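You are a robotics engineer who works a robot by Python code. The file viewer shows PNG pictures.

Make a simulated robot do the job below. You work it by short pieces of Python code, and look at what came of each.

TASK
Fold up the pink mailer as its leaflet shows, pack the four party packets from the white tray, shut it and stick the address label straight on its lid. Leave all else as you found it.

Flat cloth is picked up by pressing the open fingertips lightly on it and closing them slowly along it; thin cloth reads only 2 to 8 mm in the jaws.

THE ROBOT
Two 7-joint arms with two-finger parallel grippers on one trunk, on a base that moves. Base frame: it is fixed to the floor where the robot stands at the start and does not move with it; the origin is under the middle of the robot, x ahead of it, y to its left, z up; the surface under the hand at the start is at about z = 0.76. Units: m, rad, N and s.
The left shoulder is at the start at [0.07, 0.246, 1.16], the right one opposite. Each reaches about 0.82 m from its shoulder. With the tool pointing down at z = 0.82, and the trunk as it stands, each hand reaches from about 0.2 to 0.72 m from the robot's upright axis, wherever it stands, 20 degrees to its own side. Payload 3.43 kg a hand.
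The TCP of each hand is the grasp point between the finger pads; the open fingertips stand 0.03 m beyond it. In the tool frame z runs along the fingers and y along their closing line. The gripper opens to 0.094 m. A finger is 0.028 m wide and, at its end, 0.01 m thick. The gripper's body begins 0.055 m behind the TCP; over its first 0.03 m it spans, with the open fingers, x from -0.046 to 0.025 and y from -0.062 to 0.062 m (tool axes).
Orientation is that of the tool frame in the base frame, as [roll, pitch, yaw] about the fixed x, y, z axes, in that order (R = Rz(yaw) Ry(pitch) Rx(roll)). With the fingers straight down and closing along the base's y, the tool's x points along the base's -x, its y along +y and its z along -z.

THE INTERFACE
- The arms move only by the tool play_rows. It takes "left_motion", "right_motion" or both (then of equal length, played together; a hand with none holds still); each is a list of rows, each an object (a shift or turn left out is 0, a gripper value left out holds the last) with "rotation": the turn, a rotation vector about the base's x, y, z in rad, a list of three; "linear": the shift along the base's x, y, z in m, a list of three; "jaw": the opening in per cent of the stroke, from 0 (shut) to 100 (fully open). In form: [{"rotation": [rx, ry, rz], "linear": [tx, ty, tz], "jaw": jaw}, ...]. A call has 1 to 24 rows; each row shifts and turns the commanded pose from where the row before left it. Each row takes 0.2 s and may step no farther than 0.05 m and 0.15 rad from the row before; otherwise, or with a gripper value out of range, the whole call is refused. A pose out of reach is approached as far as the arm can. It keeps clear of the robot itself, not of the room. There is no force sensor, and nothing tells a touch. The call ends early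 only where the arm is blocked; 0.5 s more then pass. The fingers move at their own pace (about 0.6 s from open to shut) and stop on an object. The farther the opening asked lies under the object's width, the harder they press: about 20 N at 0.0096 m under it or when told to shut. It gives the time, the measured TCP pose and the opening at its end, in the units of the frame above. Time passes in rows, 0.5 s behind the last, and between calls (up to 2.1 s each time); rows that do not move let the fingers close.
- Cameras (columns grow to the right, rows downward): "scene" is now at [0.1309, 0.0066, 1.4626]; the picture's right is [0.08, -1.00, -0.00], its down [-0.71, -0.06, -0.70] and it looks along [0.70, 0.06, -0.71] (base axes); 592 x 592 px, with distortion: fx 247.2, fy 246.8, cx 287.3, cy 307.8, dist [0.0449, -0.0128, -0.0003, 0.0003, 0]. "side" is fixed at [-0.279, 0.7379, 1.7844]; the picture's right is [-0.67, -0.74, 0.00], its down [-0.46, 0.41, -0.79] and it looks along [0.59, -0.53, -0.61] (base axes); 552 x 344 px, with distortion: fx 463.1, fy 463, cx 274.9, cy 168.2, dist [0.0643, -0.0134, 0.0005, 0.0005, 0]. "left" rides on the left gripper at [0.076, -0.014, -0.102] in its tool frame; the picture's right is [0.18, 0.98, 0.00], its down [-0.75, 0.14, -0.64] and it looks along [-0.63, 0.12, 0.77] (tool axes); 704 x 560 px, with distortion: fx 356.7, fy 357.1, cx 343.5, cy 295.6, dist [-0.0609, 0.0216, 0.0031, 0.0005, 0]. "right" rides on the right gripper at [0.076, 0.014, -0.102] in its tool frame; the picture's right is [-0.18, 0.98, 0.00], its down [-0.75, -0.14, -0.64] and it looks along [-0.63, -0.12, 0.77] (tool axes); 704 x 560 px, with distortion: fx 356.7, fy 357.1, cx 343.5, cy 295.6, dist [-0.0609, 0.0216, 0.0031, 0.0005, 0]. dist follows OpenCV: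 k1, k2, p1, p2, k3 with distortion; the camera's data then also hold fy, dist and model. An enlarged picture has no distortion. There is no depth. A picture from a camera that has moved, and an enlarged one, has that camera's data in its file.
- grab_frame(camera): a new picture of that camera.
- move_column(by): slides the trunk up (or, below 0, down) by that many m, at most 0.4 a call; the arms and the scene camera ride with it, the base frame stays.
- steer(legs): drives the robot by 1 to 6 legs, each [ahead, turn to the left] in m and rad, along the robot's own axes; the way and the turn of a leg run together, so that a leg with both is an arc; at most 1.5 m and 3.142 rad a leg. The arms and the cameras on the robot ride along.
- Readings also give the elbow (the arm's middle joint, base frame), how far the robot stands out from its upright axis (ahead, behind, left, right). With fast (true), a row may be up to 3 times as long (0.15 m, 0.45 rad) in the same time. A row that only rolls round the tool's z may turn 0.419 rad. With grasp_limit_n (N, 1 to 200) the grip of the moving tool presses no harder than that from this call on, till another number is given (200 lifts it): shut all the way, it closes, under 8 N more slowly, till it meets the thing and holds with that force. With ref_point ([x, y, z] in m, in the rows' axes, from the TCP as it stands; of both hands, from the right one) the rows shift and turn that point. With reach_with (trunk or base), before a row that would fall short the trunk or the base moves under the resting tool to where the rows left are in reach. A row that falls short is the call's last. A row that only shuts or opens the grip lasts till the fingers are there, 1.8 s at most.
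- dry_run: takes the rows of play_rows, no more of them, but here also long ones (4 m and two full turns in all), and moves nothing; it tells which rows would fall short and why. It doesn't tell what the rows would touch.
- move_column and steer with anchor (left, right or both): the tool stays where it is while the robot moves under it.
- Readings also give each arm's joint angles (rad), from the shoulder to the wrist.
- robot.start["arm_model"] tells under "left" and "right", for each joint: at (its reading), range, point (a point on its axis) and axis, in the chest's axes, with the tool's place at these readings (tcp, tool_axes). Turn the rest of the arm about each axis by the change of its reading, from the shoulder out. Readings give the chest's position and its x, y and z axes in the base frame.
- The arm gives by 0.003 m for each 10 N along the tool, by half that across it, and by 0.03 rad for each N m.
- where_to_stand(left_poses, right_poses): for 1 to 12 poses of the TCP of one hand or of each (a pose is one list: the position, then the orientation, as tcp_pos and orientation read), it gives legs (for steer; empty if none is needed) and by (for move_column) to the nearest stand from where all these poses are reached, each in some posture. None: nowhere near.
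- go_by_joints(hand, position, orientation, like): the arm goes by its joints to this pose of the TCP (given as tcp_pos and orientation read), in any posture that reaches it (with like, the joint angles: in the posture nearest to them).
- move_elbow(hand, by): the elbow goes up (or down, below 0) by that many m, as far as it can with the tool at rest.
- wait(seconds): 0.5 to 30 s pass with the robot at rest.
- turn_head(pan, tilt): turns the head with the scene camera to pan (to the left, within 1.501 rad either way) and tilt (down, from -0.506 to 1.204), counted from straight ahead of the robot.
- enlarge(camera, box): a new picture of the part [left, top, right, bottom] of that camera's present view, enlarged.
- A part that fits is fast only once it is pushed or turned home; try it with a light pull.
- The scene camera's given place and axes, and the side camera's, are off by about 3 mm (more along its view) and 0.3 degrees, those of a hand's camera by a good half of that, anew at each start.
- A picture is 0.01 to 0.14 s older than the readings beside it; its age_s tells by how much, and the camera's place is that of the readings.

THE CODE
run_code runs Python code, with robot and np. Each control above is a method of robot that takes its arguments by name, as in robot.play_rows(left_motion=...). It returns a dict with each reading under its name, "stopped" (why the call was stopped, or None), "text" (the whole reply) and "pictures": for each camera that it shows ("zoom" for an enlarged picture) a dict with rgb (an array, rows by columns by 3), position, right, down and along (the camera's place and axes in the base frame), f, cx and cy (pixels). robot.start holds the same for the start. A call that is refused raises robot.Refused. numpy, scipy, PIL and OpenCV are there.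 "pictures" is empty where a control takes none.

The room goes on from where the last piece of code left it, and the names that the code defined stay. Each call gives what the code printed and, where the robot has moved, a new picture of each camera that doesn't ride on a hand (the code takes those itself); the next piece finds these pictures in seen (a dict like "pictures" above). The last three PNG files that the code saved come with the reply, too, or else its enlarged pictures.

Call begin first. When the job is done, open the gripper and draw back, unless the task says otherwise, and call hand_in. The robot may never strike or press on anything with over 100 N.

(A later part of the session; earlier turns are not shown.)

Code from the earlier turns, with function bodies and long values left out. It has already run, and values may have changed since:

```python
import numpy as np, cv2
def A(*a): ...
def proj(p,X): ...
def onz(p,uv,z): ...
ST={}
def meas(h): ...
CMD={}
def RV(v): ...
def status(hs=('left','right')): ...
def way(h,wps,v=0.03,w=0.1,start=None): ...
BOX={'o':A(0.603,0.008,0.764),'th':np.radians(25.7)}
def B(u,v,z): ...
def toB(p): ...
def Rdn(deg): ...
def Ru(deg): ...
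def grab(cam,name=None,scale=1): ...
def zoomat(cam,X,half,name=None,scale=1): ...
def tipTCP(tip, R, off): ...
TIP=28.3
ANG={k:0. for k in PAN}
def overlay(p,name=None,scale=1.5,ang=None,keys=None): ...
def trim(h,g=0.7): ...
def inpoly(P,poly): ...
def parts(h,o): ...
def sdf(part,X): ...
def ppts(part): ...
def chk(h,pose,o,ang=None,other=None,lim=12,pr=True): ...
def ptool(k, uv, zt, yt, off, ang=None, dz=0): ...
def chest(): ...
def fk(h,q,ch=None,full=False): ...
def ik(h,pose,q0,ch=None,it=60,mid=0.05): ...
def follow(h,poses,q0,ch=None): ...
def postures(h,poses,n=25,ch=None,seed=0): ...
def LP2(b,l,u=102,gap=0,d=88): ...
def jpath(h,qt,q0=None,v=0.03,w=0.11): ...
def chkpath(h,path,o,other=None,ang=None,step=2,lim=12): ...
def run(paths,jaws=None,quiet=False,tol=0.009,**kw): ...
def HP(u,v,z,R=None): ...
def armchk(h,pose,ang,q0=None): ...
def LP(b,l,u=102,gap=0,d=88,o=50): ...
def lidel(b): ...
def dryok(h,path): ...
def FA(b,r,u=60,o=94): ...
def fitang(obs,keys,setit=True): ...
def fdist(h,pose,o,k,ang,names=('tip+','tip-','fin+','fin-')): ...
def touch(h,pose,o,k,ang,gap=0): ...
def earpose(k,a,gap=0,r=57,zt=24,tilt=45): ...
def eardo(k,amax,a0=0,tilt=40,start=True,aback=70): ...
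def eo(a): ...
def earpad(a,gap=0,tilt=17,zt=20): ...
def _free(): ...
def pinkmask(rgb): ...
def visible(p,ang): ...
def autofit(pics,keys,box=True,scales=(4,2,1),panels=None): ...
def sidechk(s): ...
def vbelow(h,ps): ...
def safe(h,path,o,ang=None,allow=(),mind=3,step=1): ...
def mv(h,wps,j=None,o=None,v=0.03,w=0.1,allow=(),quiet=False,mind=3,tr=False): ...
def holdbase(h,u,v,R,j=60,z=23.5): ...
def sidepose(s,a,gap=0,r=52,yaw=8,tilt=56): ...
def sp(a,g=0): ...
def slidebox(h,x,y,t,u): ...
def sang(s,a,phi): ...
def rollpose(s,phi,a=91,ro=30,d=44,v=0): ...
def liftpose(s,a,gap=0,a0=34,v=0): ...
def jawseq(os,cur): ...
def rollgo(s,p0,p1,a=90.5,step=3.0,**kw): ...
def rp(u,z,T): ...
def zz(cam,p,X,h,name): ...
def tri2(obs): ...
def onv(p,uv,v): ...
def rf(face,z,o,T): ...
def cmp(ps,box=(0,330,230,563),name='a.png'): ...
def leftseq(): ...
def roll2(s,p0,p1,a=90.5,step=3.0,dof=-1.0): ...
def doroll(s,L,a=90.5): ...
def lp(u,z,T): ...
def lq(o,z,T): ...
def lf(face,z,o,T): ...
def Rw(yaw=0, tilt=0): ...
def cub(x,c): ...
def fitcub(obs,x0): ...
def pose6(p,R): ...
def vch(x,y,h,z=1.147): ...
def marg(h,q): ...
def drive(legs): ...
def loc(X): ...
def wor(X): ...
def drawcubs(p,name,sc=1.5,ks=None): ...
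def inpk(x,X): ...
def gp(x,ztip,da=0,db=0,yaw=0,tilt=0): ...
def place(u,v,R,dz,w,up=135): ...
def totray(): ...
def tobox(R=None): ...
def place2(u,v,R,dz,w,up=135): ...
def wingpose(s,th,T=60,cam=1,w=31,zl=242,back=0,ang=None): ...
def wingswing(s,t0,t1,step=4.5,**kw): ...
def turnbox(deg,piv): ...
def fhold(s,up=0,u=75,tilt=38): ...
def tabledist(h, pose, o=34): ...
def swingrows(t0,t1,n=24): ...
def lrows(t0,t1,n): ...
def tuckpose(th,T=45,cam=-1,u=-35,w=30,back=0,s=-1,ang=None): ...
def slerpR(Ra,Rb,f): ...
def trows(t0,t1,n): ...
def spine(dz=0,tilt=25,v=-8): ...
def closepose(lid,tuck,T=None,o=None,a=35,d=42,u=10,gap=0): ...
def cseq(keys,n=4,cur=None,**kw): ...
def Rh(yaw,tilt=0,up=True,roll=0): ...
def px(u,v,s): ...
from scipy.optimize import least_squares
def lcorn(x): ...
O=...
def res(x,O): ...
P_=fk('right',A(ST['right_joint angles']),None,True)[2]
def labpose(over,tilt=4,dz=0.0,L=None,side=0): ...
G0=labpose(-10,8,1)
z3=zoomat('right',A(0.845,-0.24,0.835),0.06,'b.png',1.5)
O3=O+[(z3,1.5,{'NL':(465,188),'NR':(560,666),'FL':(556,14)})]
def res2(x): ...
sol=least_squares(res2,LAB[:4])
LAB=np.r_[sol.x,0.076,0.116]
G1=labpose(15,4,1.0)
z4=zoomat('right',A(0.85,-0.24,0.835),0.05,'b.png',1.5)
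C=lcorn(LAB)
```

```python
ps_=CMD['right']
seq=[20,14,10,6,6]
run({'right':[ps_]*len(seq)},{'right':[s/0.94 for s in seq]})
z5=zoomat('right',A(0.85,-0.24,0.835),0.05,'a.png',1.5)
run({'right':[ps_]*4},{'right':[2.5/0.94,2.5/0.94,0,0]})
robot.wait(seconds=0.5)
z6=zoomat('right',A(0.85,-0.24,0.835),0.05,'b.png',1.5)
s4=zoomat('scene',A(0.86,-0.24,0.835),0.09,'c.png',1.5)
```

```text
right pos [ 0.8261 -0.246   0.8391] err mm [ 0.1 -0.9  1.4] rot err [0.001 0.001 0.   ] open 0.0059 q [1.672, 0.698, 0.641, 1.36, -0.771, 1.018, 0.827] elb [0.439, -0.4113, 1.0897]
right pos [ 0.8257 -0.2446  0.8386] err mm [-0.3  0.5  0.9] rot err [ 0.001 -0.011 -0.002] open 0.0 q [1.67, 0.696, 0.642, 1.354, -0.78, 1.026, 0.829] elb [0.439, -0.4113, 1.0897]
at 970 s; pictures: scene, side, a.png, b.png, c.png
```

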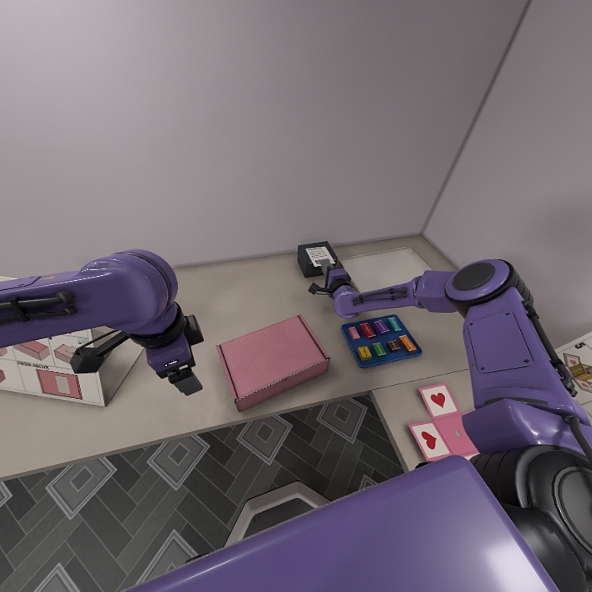

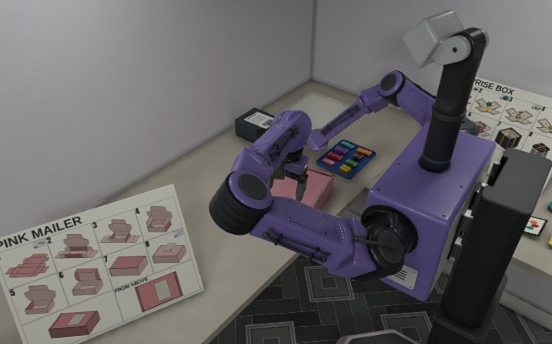

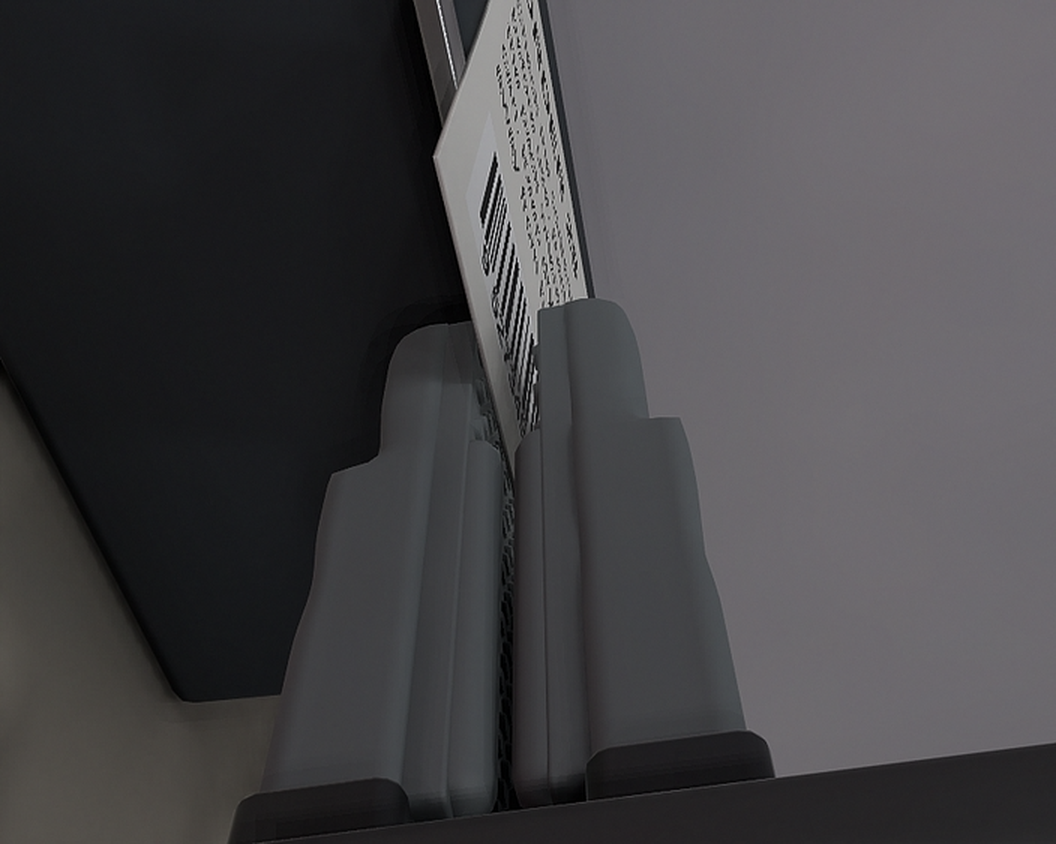

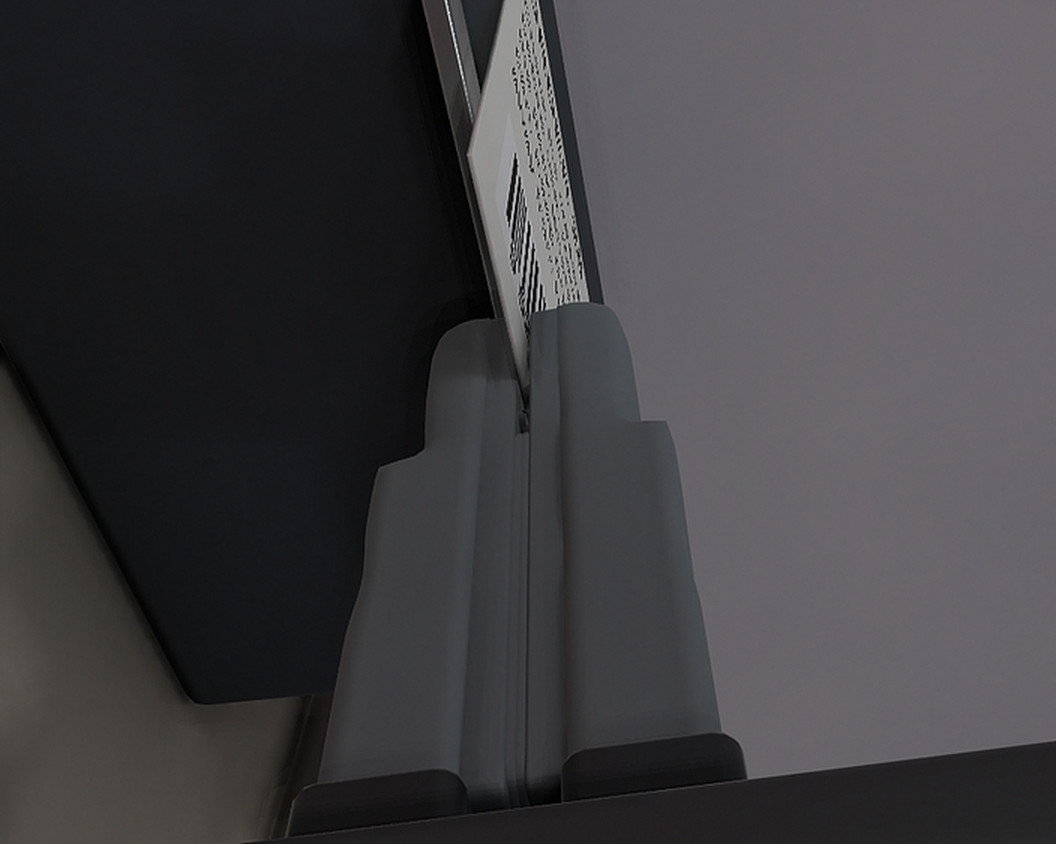

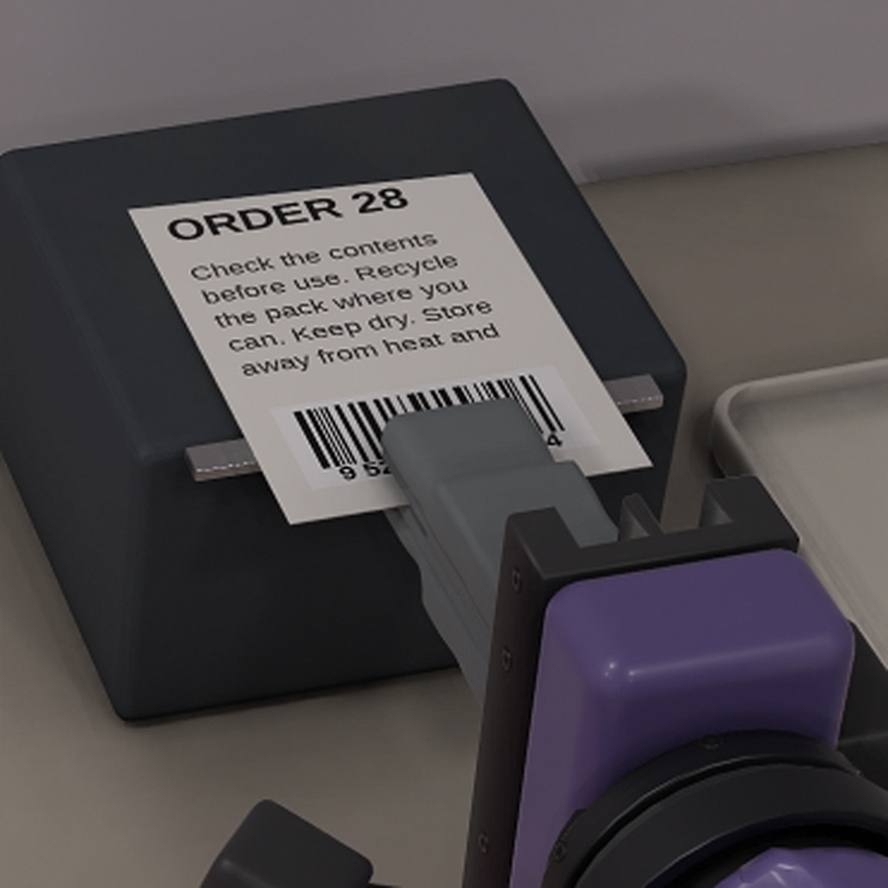

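```python
p0,R0=CMD['right']
run({'right':way('right',[(p0+A(0,0,0.012),R0)],0.002)})
s4=zoomat('scene',A(0.86,-0.24,0.835),0.09,'c.png',1.5)
run({'right':way('right',[(p0+A(-0.003,0,0.035),R0)],0.005)})
h5=grab('right','a.png',1.5)
s5=zoomat('scene',A(0.86,-0.24,0.845),0.11,'b.png',1.5)
```

```text
right pos [ 0.8268 -0.2447  0.8505] err mm [0.8 0.4 0.8] rot err [ 0.003 -0.001 -0.001] open 0.0 q [1.705, 0.71, 0.639, 1.384, -0.754, 1.004, 0.812] elb [0.4354, -0.4111, 1.096]
right pos [ 0.8243 -0.2453  0.8733] err mm [ 1.3 -0.2  0.6] rot err [ 0.003 -0.001 -0.001] open 0.0 q [1.756, 0.757, 0.66, 1.447, -0.728, 0.979, 0.756] elb [0.4314, -0.4278, 1.1087]
at 973 s; pictures: scene, side, c.png, a.png, b.png
```

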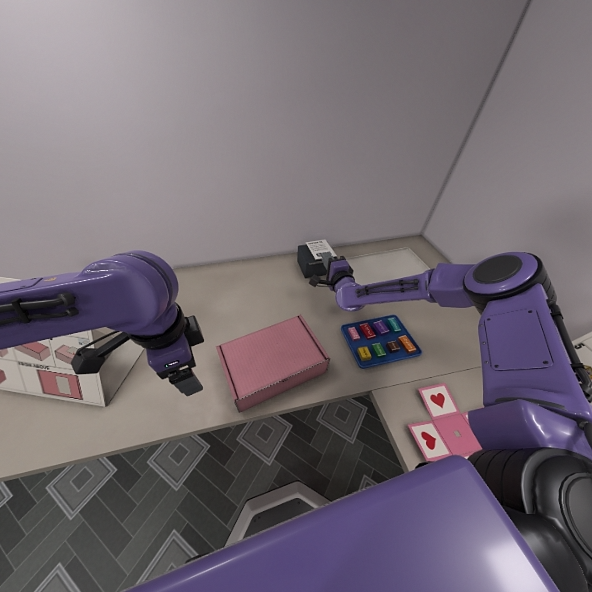

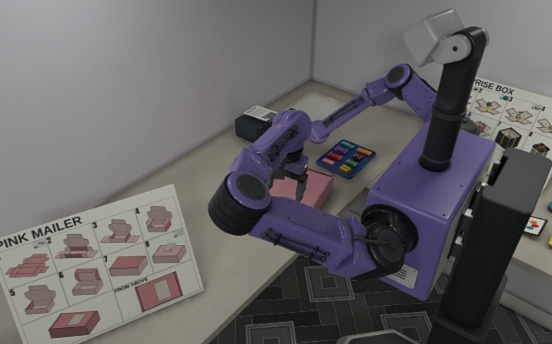

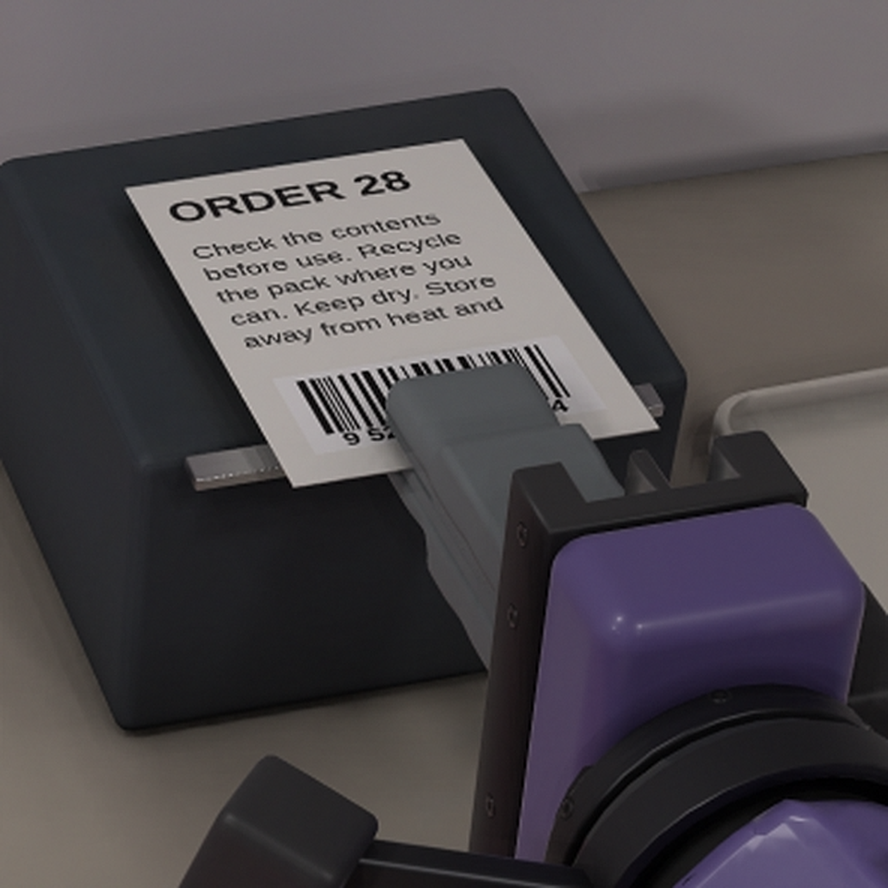

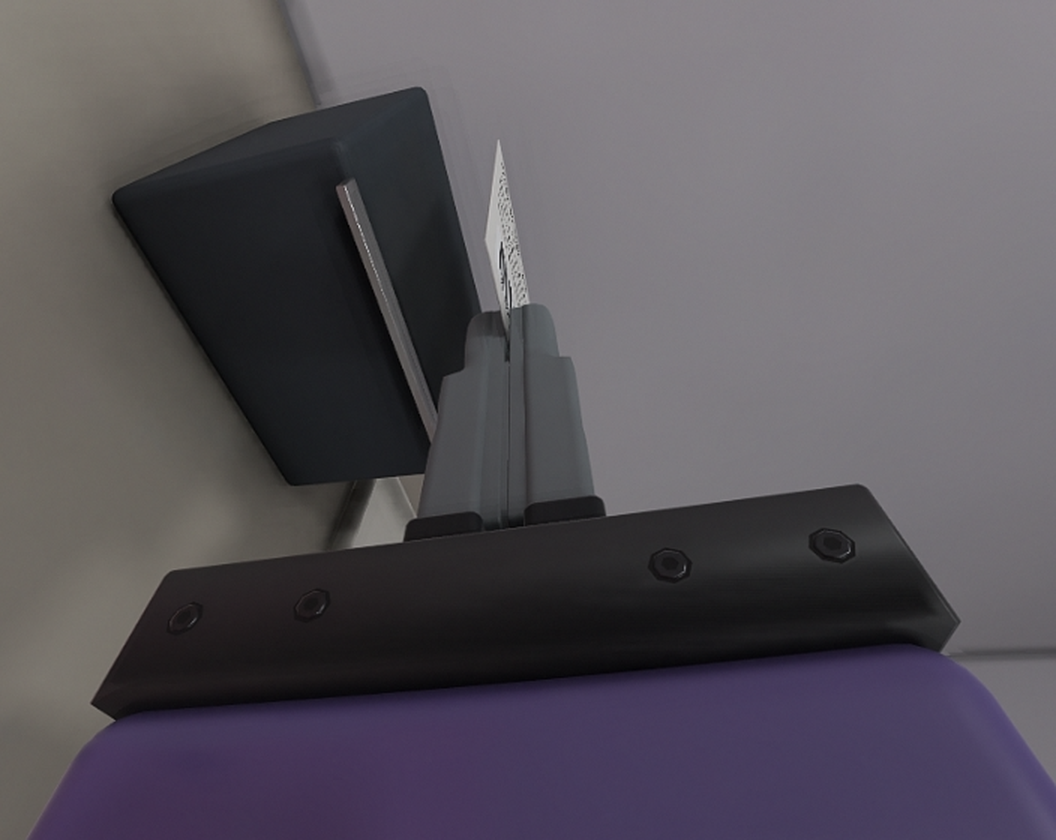

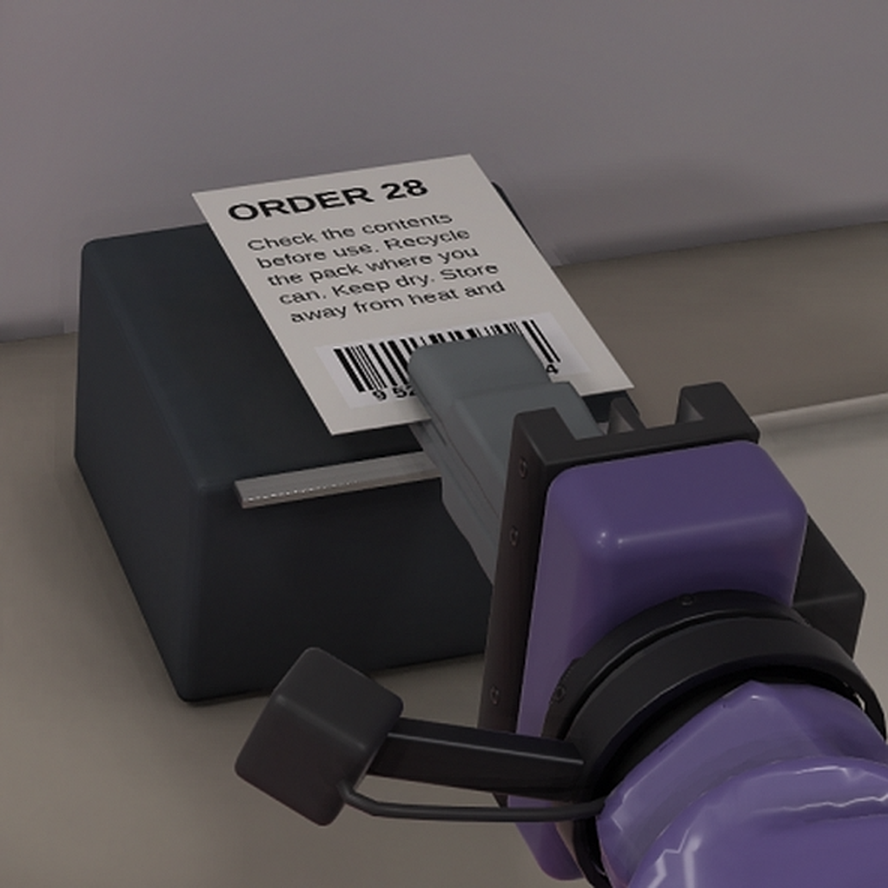

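```python
p0,R0=CMD['right']
W=[(p0+A(-0.02,0,0.05),R0),(A(0.68,-0.14,0.94),Rh(18,4,True))]
mv('right',W,v=0.015,w=0.04)
drive([[-0.16,0]])
status()
h5=grab('right','a.png',1)
pz=zoomat('scene',B(0,0,70),0.2,'b.png',1.5)
```

```text
n 15 tcp range [148. 127. 121.] [297. 216. 176.] {}
right pos [ 0.6792 -0.1384  0.9409] err mm [-0.8  1.6  0.9] rot err [-0.002 -0.004  0.001] open 0.0 q [2.037, 0.831, 0.621, 2.086, -0.665, 1.297, 0.349] elb [0.4089, -0.4494, 1.1584]
stopped None [-0.11, -0.1066, 0.236] [-0.1095, -0.1094, 1.0866] R [0.5237, -0.1741, 0.9407] L [0.2453, 0.0636, 0.9991]
left pos [0.2453 0.0636 0.9991] err mm [0. 0. 0.] rot err [0. 0. 0.] open 0.0779 q [2.234, 0.661, 1.246, 2.14, -0.66, -1.669, 0.442] elb [0.0592, 0.342, 1.2291]
right pos [ 0.5237 -0.1741  0.9407] err mm [0. 0. 0.] rot err [0. 0. 0.] open 0.0 q [2.037, 0.831, 0.621, 2.086, -0.665, 1.297, 0.349] elb [0.2554, -0.4833, 1.1586]
at 979 s; pictures: scene, side, a.png, b.png
```

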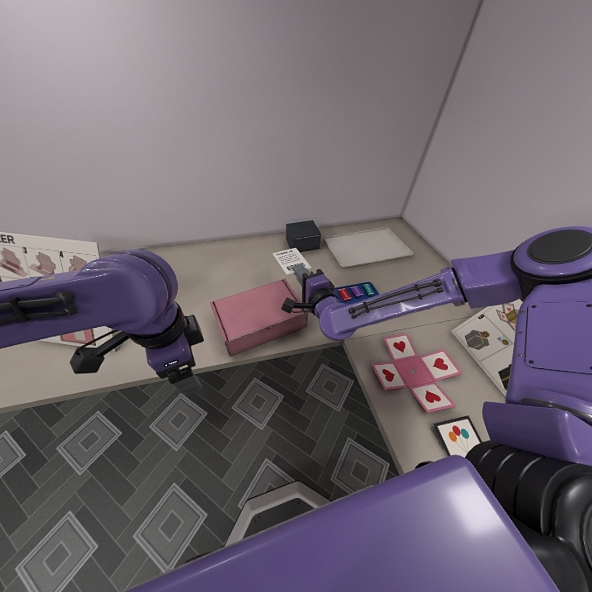

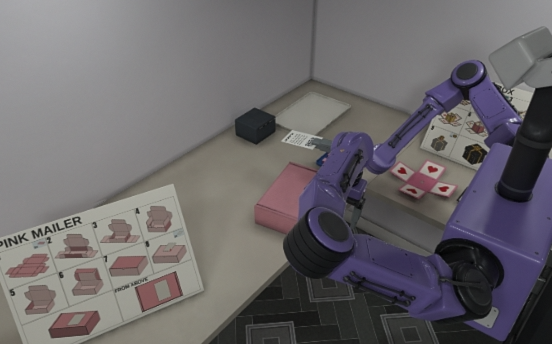

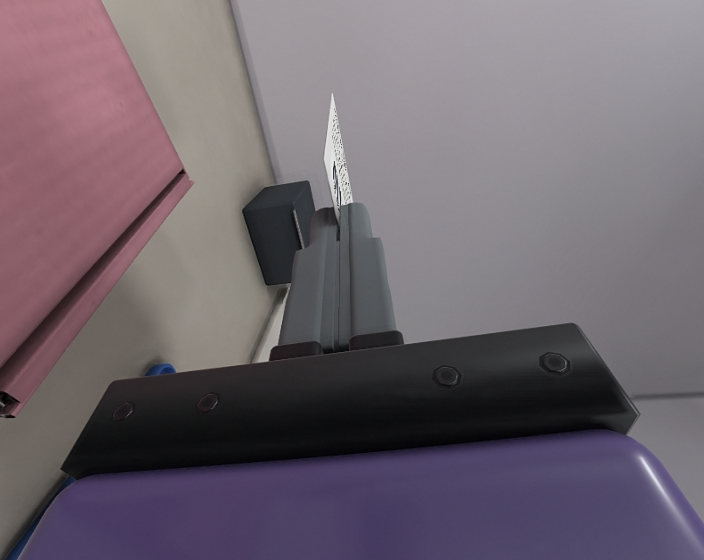

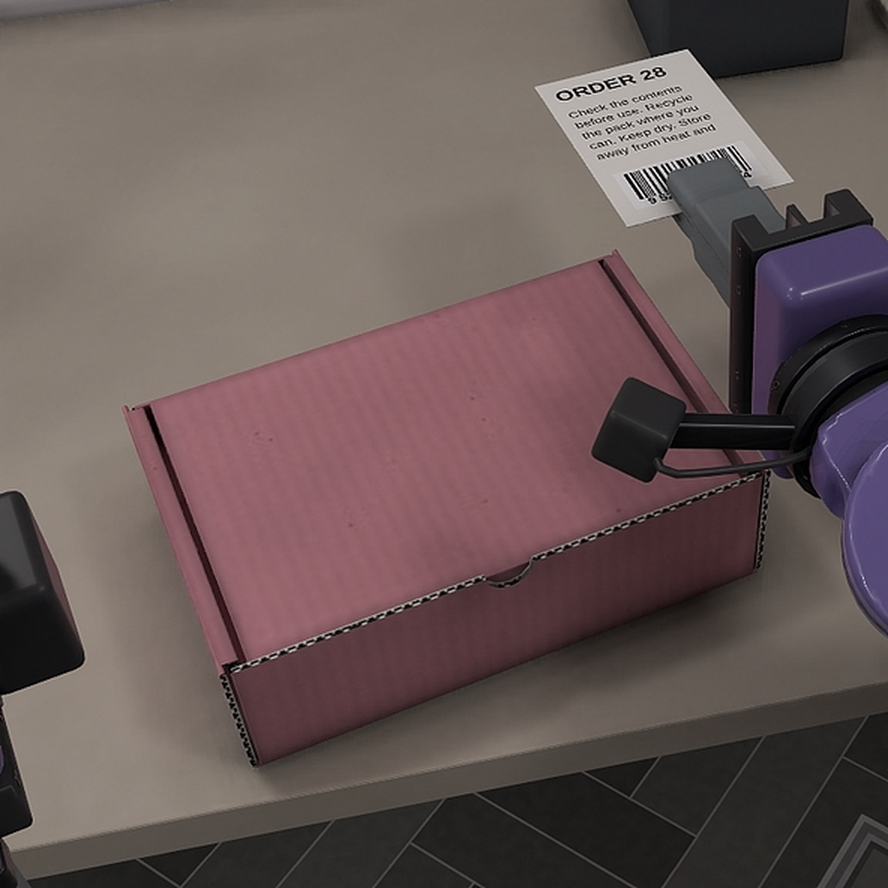

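```python
LT={'c':A(0,0,TIP-15.3)/1000,'yaw':0.0}   # label near-edge centre in the tool frame, yaw about tool y
def laypose(h=0,tilt=11,u=20,vfar=58,back=0,dyaw=0):
    R=Rh(np.degrees(BOX['th'])+dyaw,tilt,True)@RV(A(0,-LT['yaw'],0))
    far=LT['c']+RV(A(0,LT['yaw'],0))@A(0,0,0.116)
    p=B(u,vfar,73.3+h)-R@far
    return (p-R[:,2]*back/1000,R)
def pinpose(h=0,u=20,v=50,T=25):
    R=Ru(T)@Rdn(-90); t=np.radians(T)
    c=A(u,v,74.8+h)+8*A(0,np.cos(t),np.sin(t))
    return (tipTCP(B(*c),R,(0,0,TIP)),R)
print(RV(A(0,0.1,0)))
x,y,h=ST['robot x, y, heading']
for fw in (0.04,0.06):
    ch=vch(x+fw*np.cos(h),y+fw*np.sin(h),h,1.087)
    for nm,ps_ in (('hover',laypose(25)),('lay',laypose()),('back',laypose(back=50))):
        q,e=ik('right',ps_,A(1.9,0.49,0.66,2.08,-0.68,1.61,0.31),ch); print(fw,nm,q.round(2),round(e,4),toB(ps_[0]).round(1))
    for nm,ps_ in (('pin',pinpose()),('view',pinpose(70,70,0)),('mid',pinpose(0,20,0,0))):
        q,e=ik('left',ps_,A(ST['left_joint angles']),ch); print(fw,nm,q.round(2),round(e,4))
print(chk('left',pinpose(),0,ANG,(laypose(),0),lim=40,pr=False))
print(chk('left',pinpose(70,70,0),0,ANG,(laypose(20),0),lim=60,pr=False))
print(chk('right',laypose(),7,ANG,None,lim=20,pr=False), tabledist('right',laypose()))
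```

```text
[[ 0.995   0.      0.0998]
 [ 0.      1.      0.    ]
 [-0.0998  0.      0.995 ]]
0.04 hover [ 1.95  0.55  0.63  2.25 -0.63  1.66  0.25] 0.0 [ 20.  -68.6 122.9]
0.04 lay [ 1.88  0.51  0.61  2.2  -0.69  1.69  0.28] 0.0 [ 20.  -68.6  97.9]
0.04 back [ 1.92  0.53  0.56  2.37 -0.79  1.87  0.2 ] 0.0 [  20.  -117.7  107.5]
0.04 pin [ 1.66 -0.26  1.2   0.78 -1.24 -1.41  0.09] 0.0001
0.04 view [ 1.78 -0.38  1.28  0.75 -1.12 -1.59  0.2 ] 0.0
0.04 mid [ 1.55 -0.38  1.36  0.25 -0.82 -1.81 -0.15] 0.0584
0.06 hover [ 1.96  0.54  0.61  2.31 -0.67  1.74  0.22] 0.0 [ 20.  -68.6 122.9]
0.06 lay [ 1.88  0.51  0.59  2.26 -0.73  1.77  0.25] 0.0 [ 20.  -68.6  97.9]
0.06 back [ 1.92  0.51  0.54  2.42 -0.84  1.96  0.16] 0.0 [  20.  -117.7  107.5]
0.06 pin [ 1.7  -0.21  1.18  0.94 -1.25 -1.41  0.18] 0.0
0.06 view [ 1.85 -0.34  1.22  0.9  -1.06 -1.56  0.27] 0.0001
0.06 mid [ 1.63 -0.31  1.26  0.61 -0.73 -1.72 -0.02] 0.0001
{'tip+/back': 17.7, 'tip-/back': 23.9, 'tip+/lid': 6.6, 'fin+/lid': 29.6, 'tip-/lid': 3.1, 'fin-/lid': 23.5}
{}
{'tip-/front': 15.1, 'fin-/front': 7.9, 'tip-/lid': 9.0, 'fin-/lid': 9.2, 'tip-/tuck': 14.7, 'fin-/tuck': 9.7} 47
at 979 s; pictures: none, as the robot has not moved
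```

```python
drive([[0.045,0]])
Hv=laypose(25)
mv('right',[(Hv[0]+A(0,0,0.02),Hv[1]),Hv],v=0.015,w=0.04,tr=True)
Vw=pinpose(85,75,5)
mv('left',[(A(0.40,0.07,1.02),slerpR(CMD['left'][1],Vw[1],0.5)),Vw],j=0,v=0.025,w=0.06)
hl=grab('left','a.png',1.5)
pz=zoomat('scene',B(0,0,70),0.17,'b.png',1.5)
hr=grab('right','c.png',1.5)
```

```text
stopped None [-0.0682, -0.1002, 0.239] [-0.0657, -0.099, 1.0877] R [0.5691, -0.1648, 0.9413] L [0.2875, 0.0743, 0.9979]
n 12 tcp range [ 20. -69. 123.] [119.   6. 174.] {}
right pos [ 0.4475 -0.0934  0.8866] err mm [-3.3 -0.4 -0.1] rot err [ 0.003 -0.001 -0.001] open 0.0 q [1.909, 0.569, 0.663, 2.283, -0.668, 1.707, 0.192] elb [0.3311, -0.4014, 1.1499]
n 15 tcp range [-187. -138.  189.] [ 75.   0. 256.] {}
left pos [ 0.5357 -0.1207  0.955 ] err mm [ 0.5 -2.1  2.4] rot err [-0.     0.006  0.001] open 0.0 q [1.852, -0.389, 1.227, 0.757, -1.009, -1.588, 0.194] elb [0.2204, 0.083, 1.1482]
at 987 s; pictures: scene, side, a.png, b.png, c.png
```

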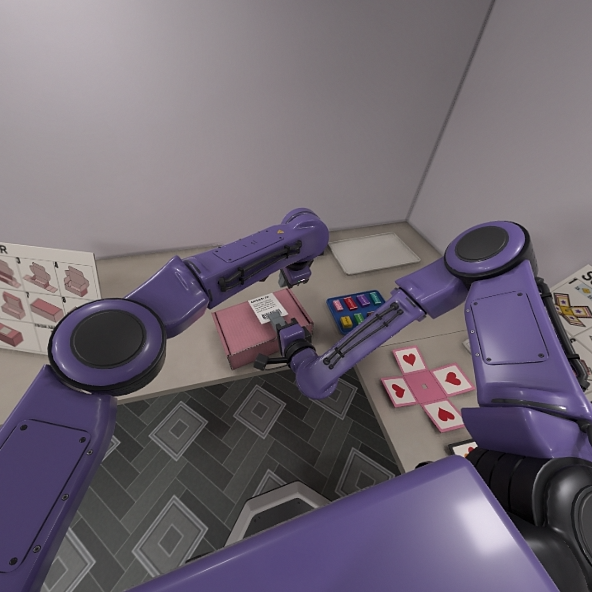

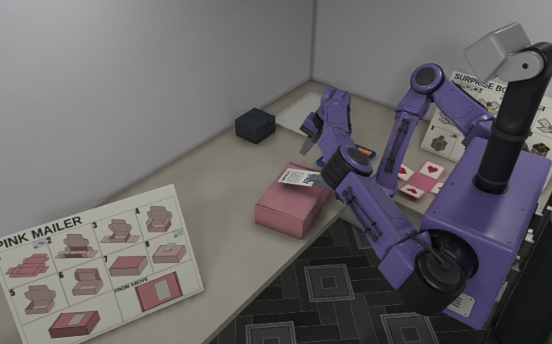

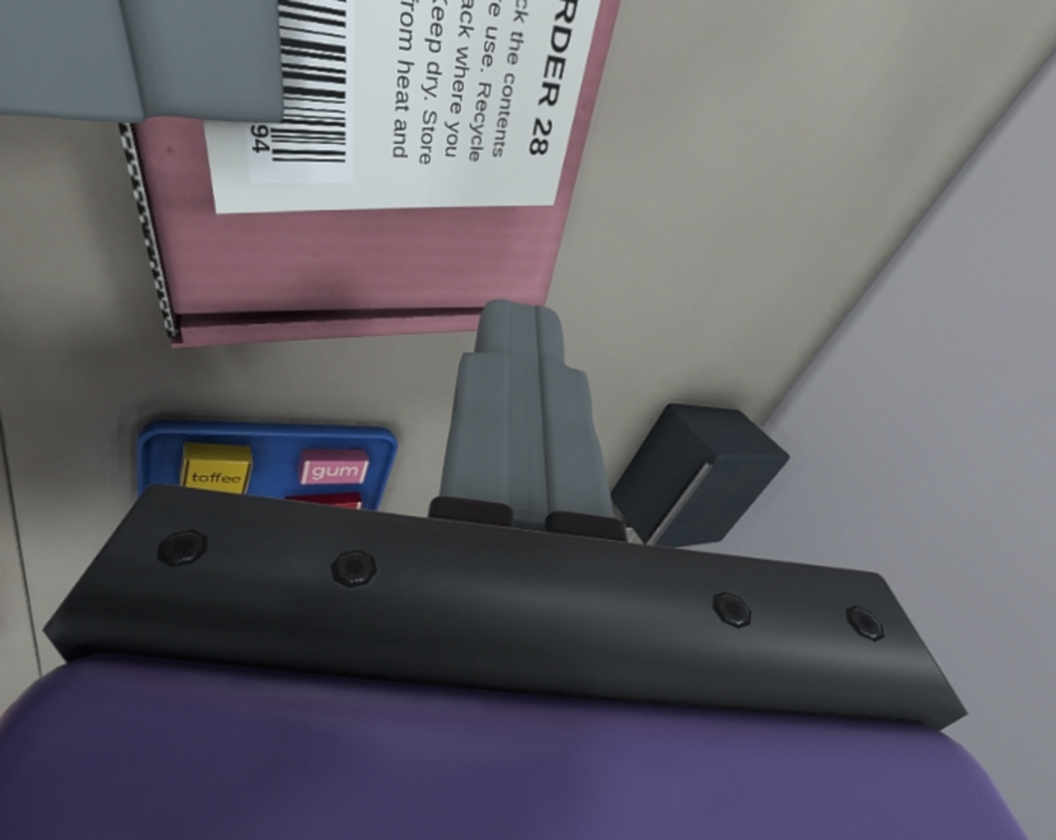

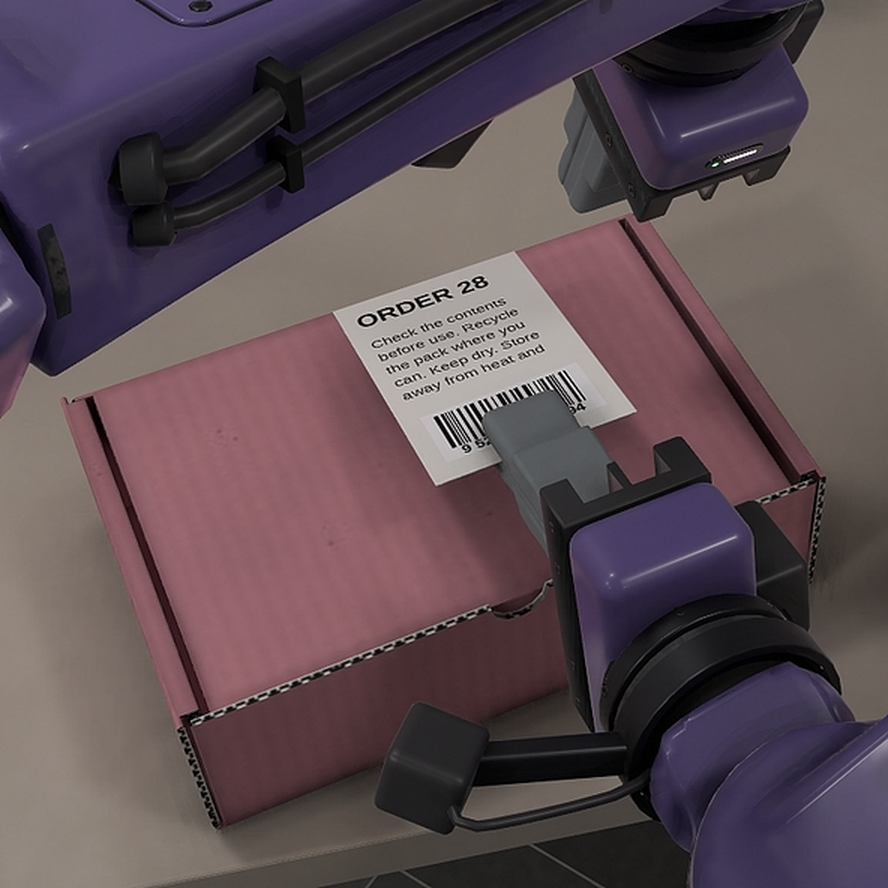

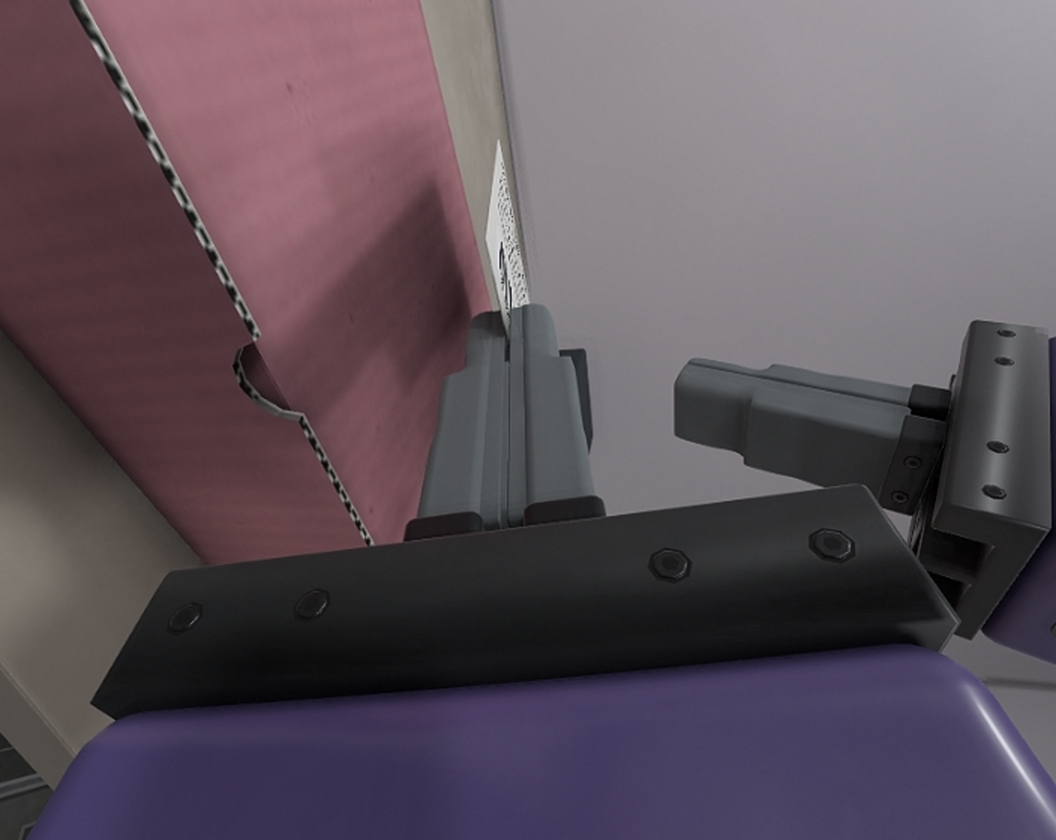

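```python
Vw=pinpose(125,0,15)
mv('left',[Vw],v=0.025,w=0.06)
hl=grab('left','a.png',1.5)
pz=zoomat('scene',B(0,0,70),0.17,'b.png',1.5)
hr=grab('right')
ANG['lid']=92;ANG['tuck']=86
overlay(hl,'c.png',1.5)
```

```text
n 4 tcp range [  0.   3. 199.] [ 56.  10. 229.] {}
left pos [ 0.5156 -0.0464  0.9955] err mm [-1.2 -1.2  2.9] rot err [-0.002 -0.     0.001] open 0.0 q [1.995, -0.075, 1.25, 1.168, -1.0, -1.587, 0.265] elb [0.2162, 0.1703, 1.1957]
at 989 s; pictures: scene, side, a.png, b.png, c.png
```

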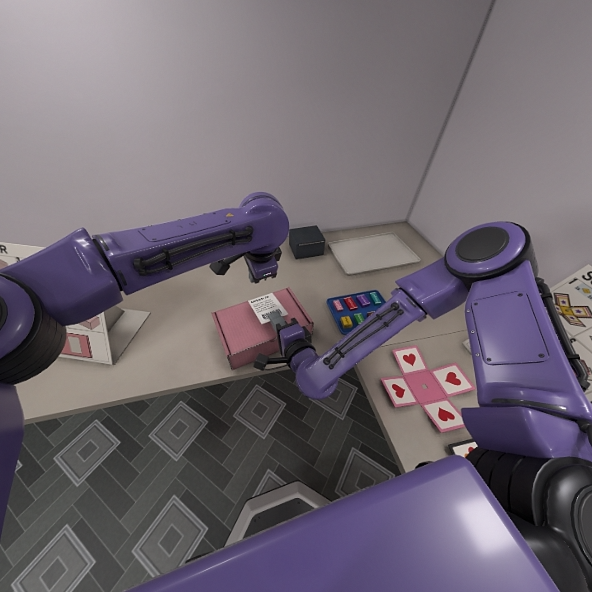

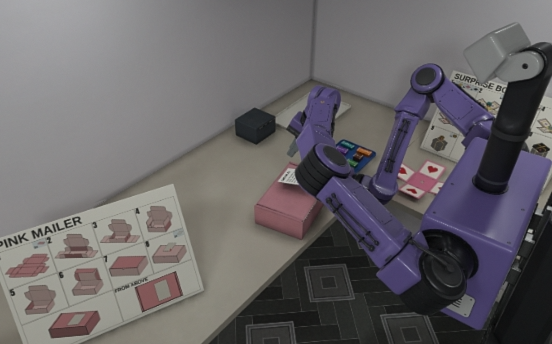

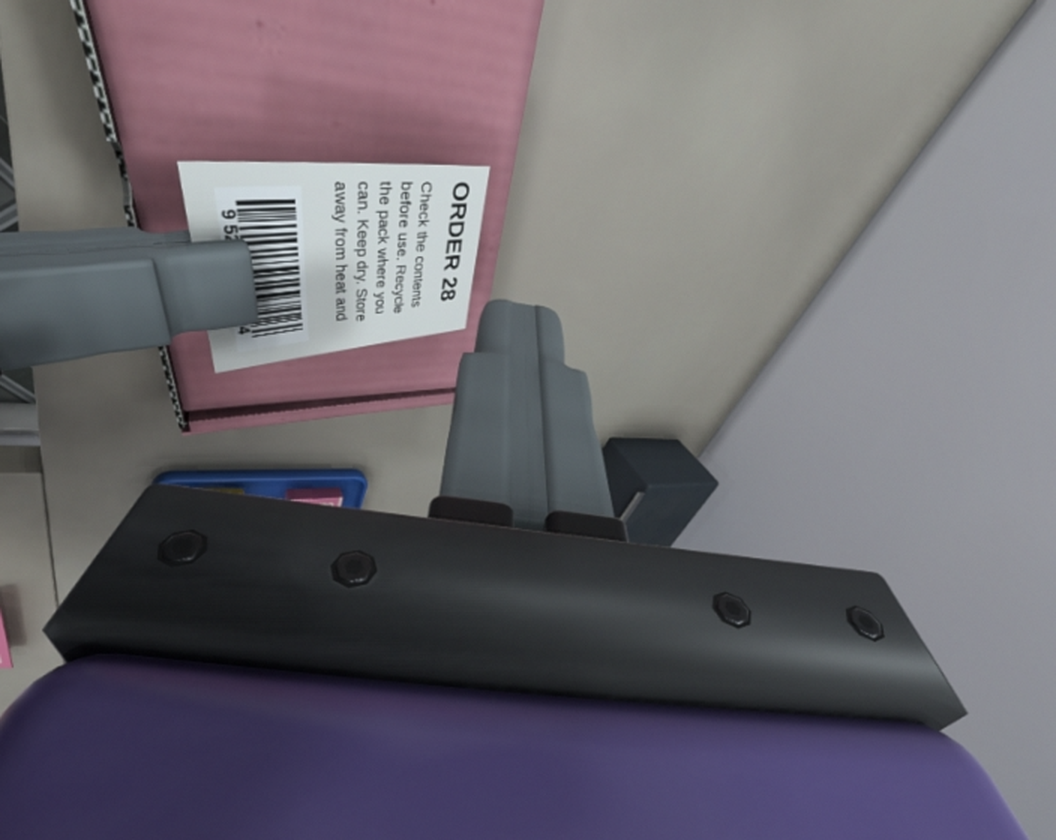

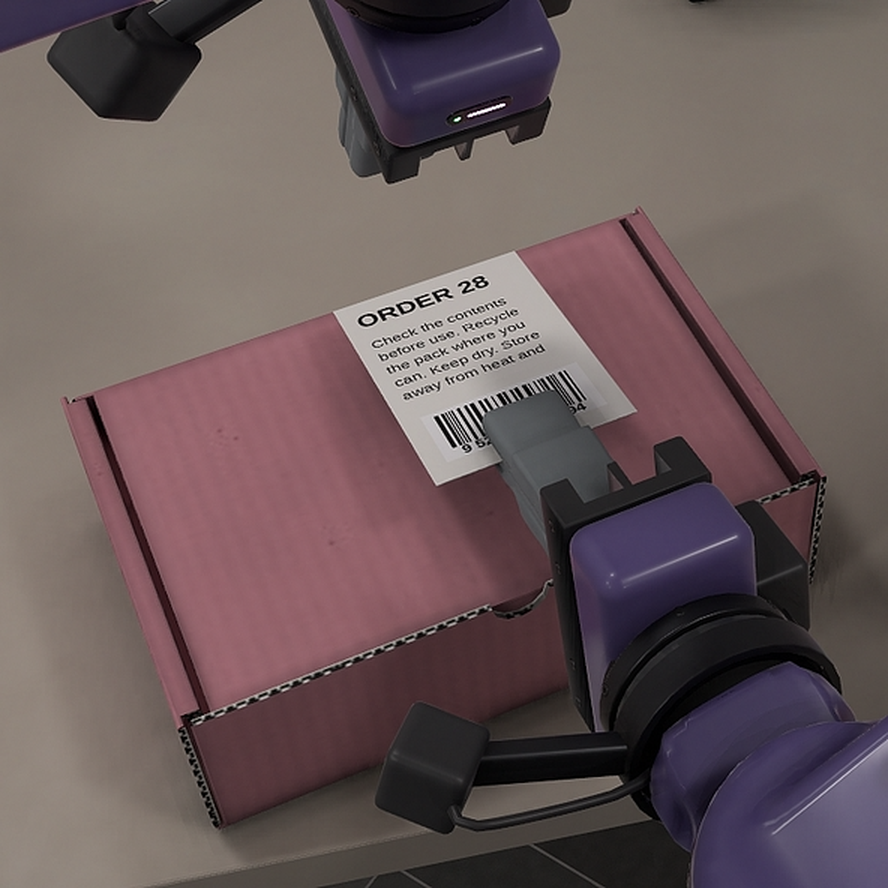

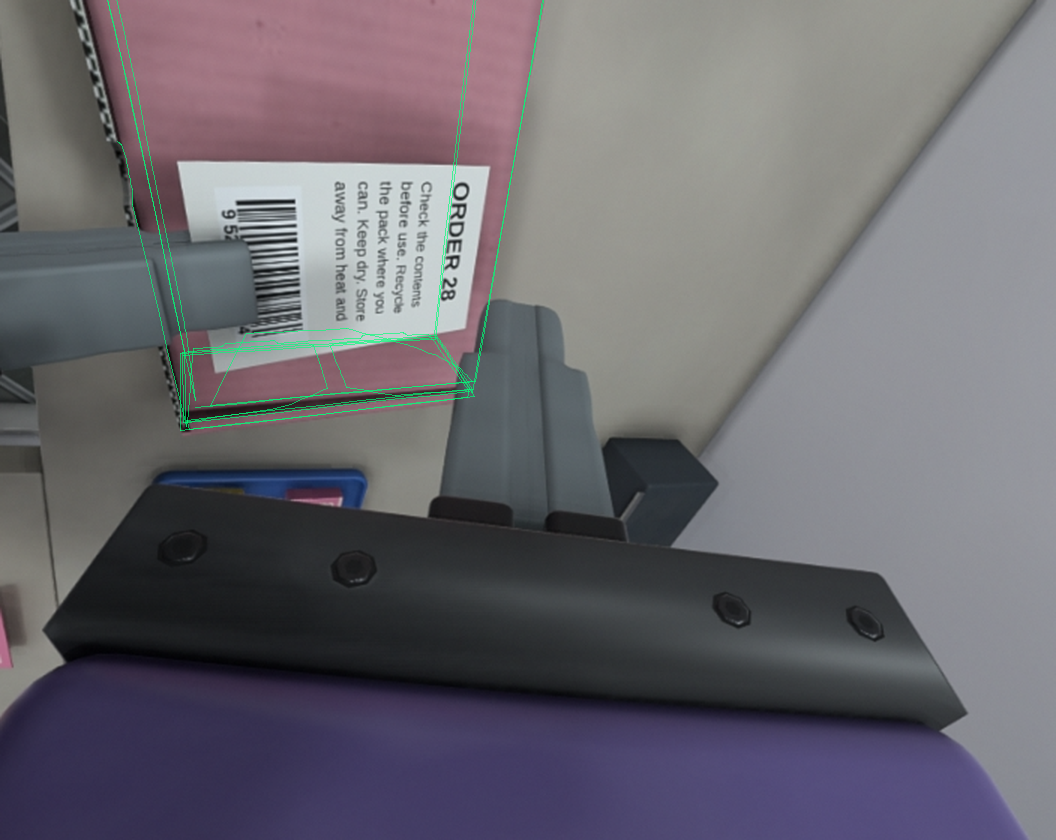

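```python
def labfit(obs):
    def corn(x):
        R=Rh(np.degrees(BOX['th'])+x[3],x[4],True,x[5]); c=B(x[0],x[1],x[2])
        return {'FL':c+R[:,0]*0.038,'FR':c-R[:,0]*0.038,'NL':c+R[:,0]*0.038-R[:,2]*0.116,'NR':c-R[:,0]*0.038-R[:,2]*0.116}
    def rs(x):
        C=corn(x); r=[]
        for p_,s,d in obs:
            for k,uv in d.items(): r+=list(np.ravel(proj(p_,C[k]))-np.array(px(*uv,s)))
        return np.array(r)
    s=least_squares(rs,[20,58,98,0,11,0]); print('far edge u,v,z',s.x[:3].round(1),'yaw',s.x[3].round(2),'tilt',s.x[4].round(2),'roll',s.x[5].round(2),'res',s.fun.round(1)); return s.x
oL=(hl,1.5,{'NL':(177,160),'NR':(215,373),'FL':(490,166),'FR':(465,329)})
oS=(pz,1.5,{'FL':(331,313),'FR':(516,251),'NR':(637,412),'NL':(436,486)})
labfit([oL]); labfit([oS]); labfit([oL,oS])
for uv in [(76,0),(111,139),(160,347),(180,425)]: print('L front',toB(np.ravel(onz(hl,px(*uv,1.5),0.7638+0.073))).round(1))
for uv in [(543,0),(520,135),(494,285)]: print('L back',toB(np.ravel(onz(hl,px(*uv,1.5),0.7638+0.0735))).round(1))
for uv in [(190,433),(450,403)]: print('L right',toB(np.ravel(onz(hl,px(*uv,1.5),0.7638+0.075))).round(1))
for uv in [(62,399),(641,208),(826,477),(178,727)]: print('S',toB(np.ravel(onz(pz,px(*uv,1.5),0.7638+0.075))).round(1))
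pm,Rm=meas('right'); print(toB(pm+Rm@(LT['c']+A(0,0,0.116))).round(1), toB(pm), toB(Hv[0]), toB(CMD['right'][0]))
```

```text
far edge u,v,z [19.4 55.8 98.4] yaw -0.37 tilt 11.97 roll -1.15 res [ 0.1 -0.1 -0.3  0.2 -0.2  0.5  0.5 -0.6]
far edge u,v,z [17.5 54.  99.5] yaw -0.18 tilt 12.06 roll -0.24 res [ 0.9 -0.4 -1.   0.3  0.7 -0.2 -0.6  0.3]
far edge u,v,z [18.7 55.8 98. ] yaw -0.21 tilt 11.93 roll -0.5 res [-0.3 -1.2 -0.6 -1.3 -0.1 -0.8  0.2 -2.1  2.3 -1.1 -0.2 -0.6  1.2 -1.3  0.6 -0.6]
L front [-50.5 -79.5  73. ]
L front [-11.9 -79.8  73. ]
L front [ 73.3 -80.5  73. ]
L front [118.6 -80.4  73. ]
L back [-78.2  79.1  73.5]
L back [-27.7  79.8  73.5]
L back [46.8 80.4 73.5]
L right [122.9 -76.7  75. ]
L right [123.4  64.1  75. ]
S [-125.1   78.6   75. ]
S [122.5  77.6  75. ]
S [122.3 -81.6  75. ]
S [-125.6  -80.3   75. ]
[19.3 55.2 98.2] [ 19.3275 -71.5143 122.6   ] [ 20.     -68.6299 122.9144] [ 19.4257 -70.9092 122.8343]
at 989 s; pictures: none, as the robot has not moved
```

```python
def Bv(u,v,z): return B(u,v,z)-B(0,0,0)
p0,R0=CMD['right']
L1=laypose(2.0,dyaw=0.25,u=20.5)
print(toB(L1[0]))
mv('right',[L1],v=0.005,w=0.02)
pm,Rm=meas('right'); print('far',toB(pm+Rm@(LT['c']+A(0,0,0.116))).round(1))
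hl=grab('left','a.png',1.5)
zr=zoomat('right',B(10,20,80),0.07,'b.png',1.5)
pz=zoomat('scene',B(0,0,70),0.17,'c.png',1.5)
```

```text
[ 21.0525 -68.6287  99.9144]
n 5 tcp range [ 20. -70. 100.] [ 21. -69. 118.] {}
right pos [ 0.4515 -0.093   0.8625] err mm [ 0.3  0.9 -1.2] rot err [ 0.004 -0.001  0.   ] open 0.0 q [1.852, 0.546, 0.646, 2.232, -0.719, 1.707, 0.22] elb [0.3357, -0.3975, 1.1327]
far [19.6 58.7 74.4]
at 991 s; pictures: scene, side, a.png, b.png, c.png
```

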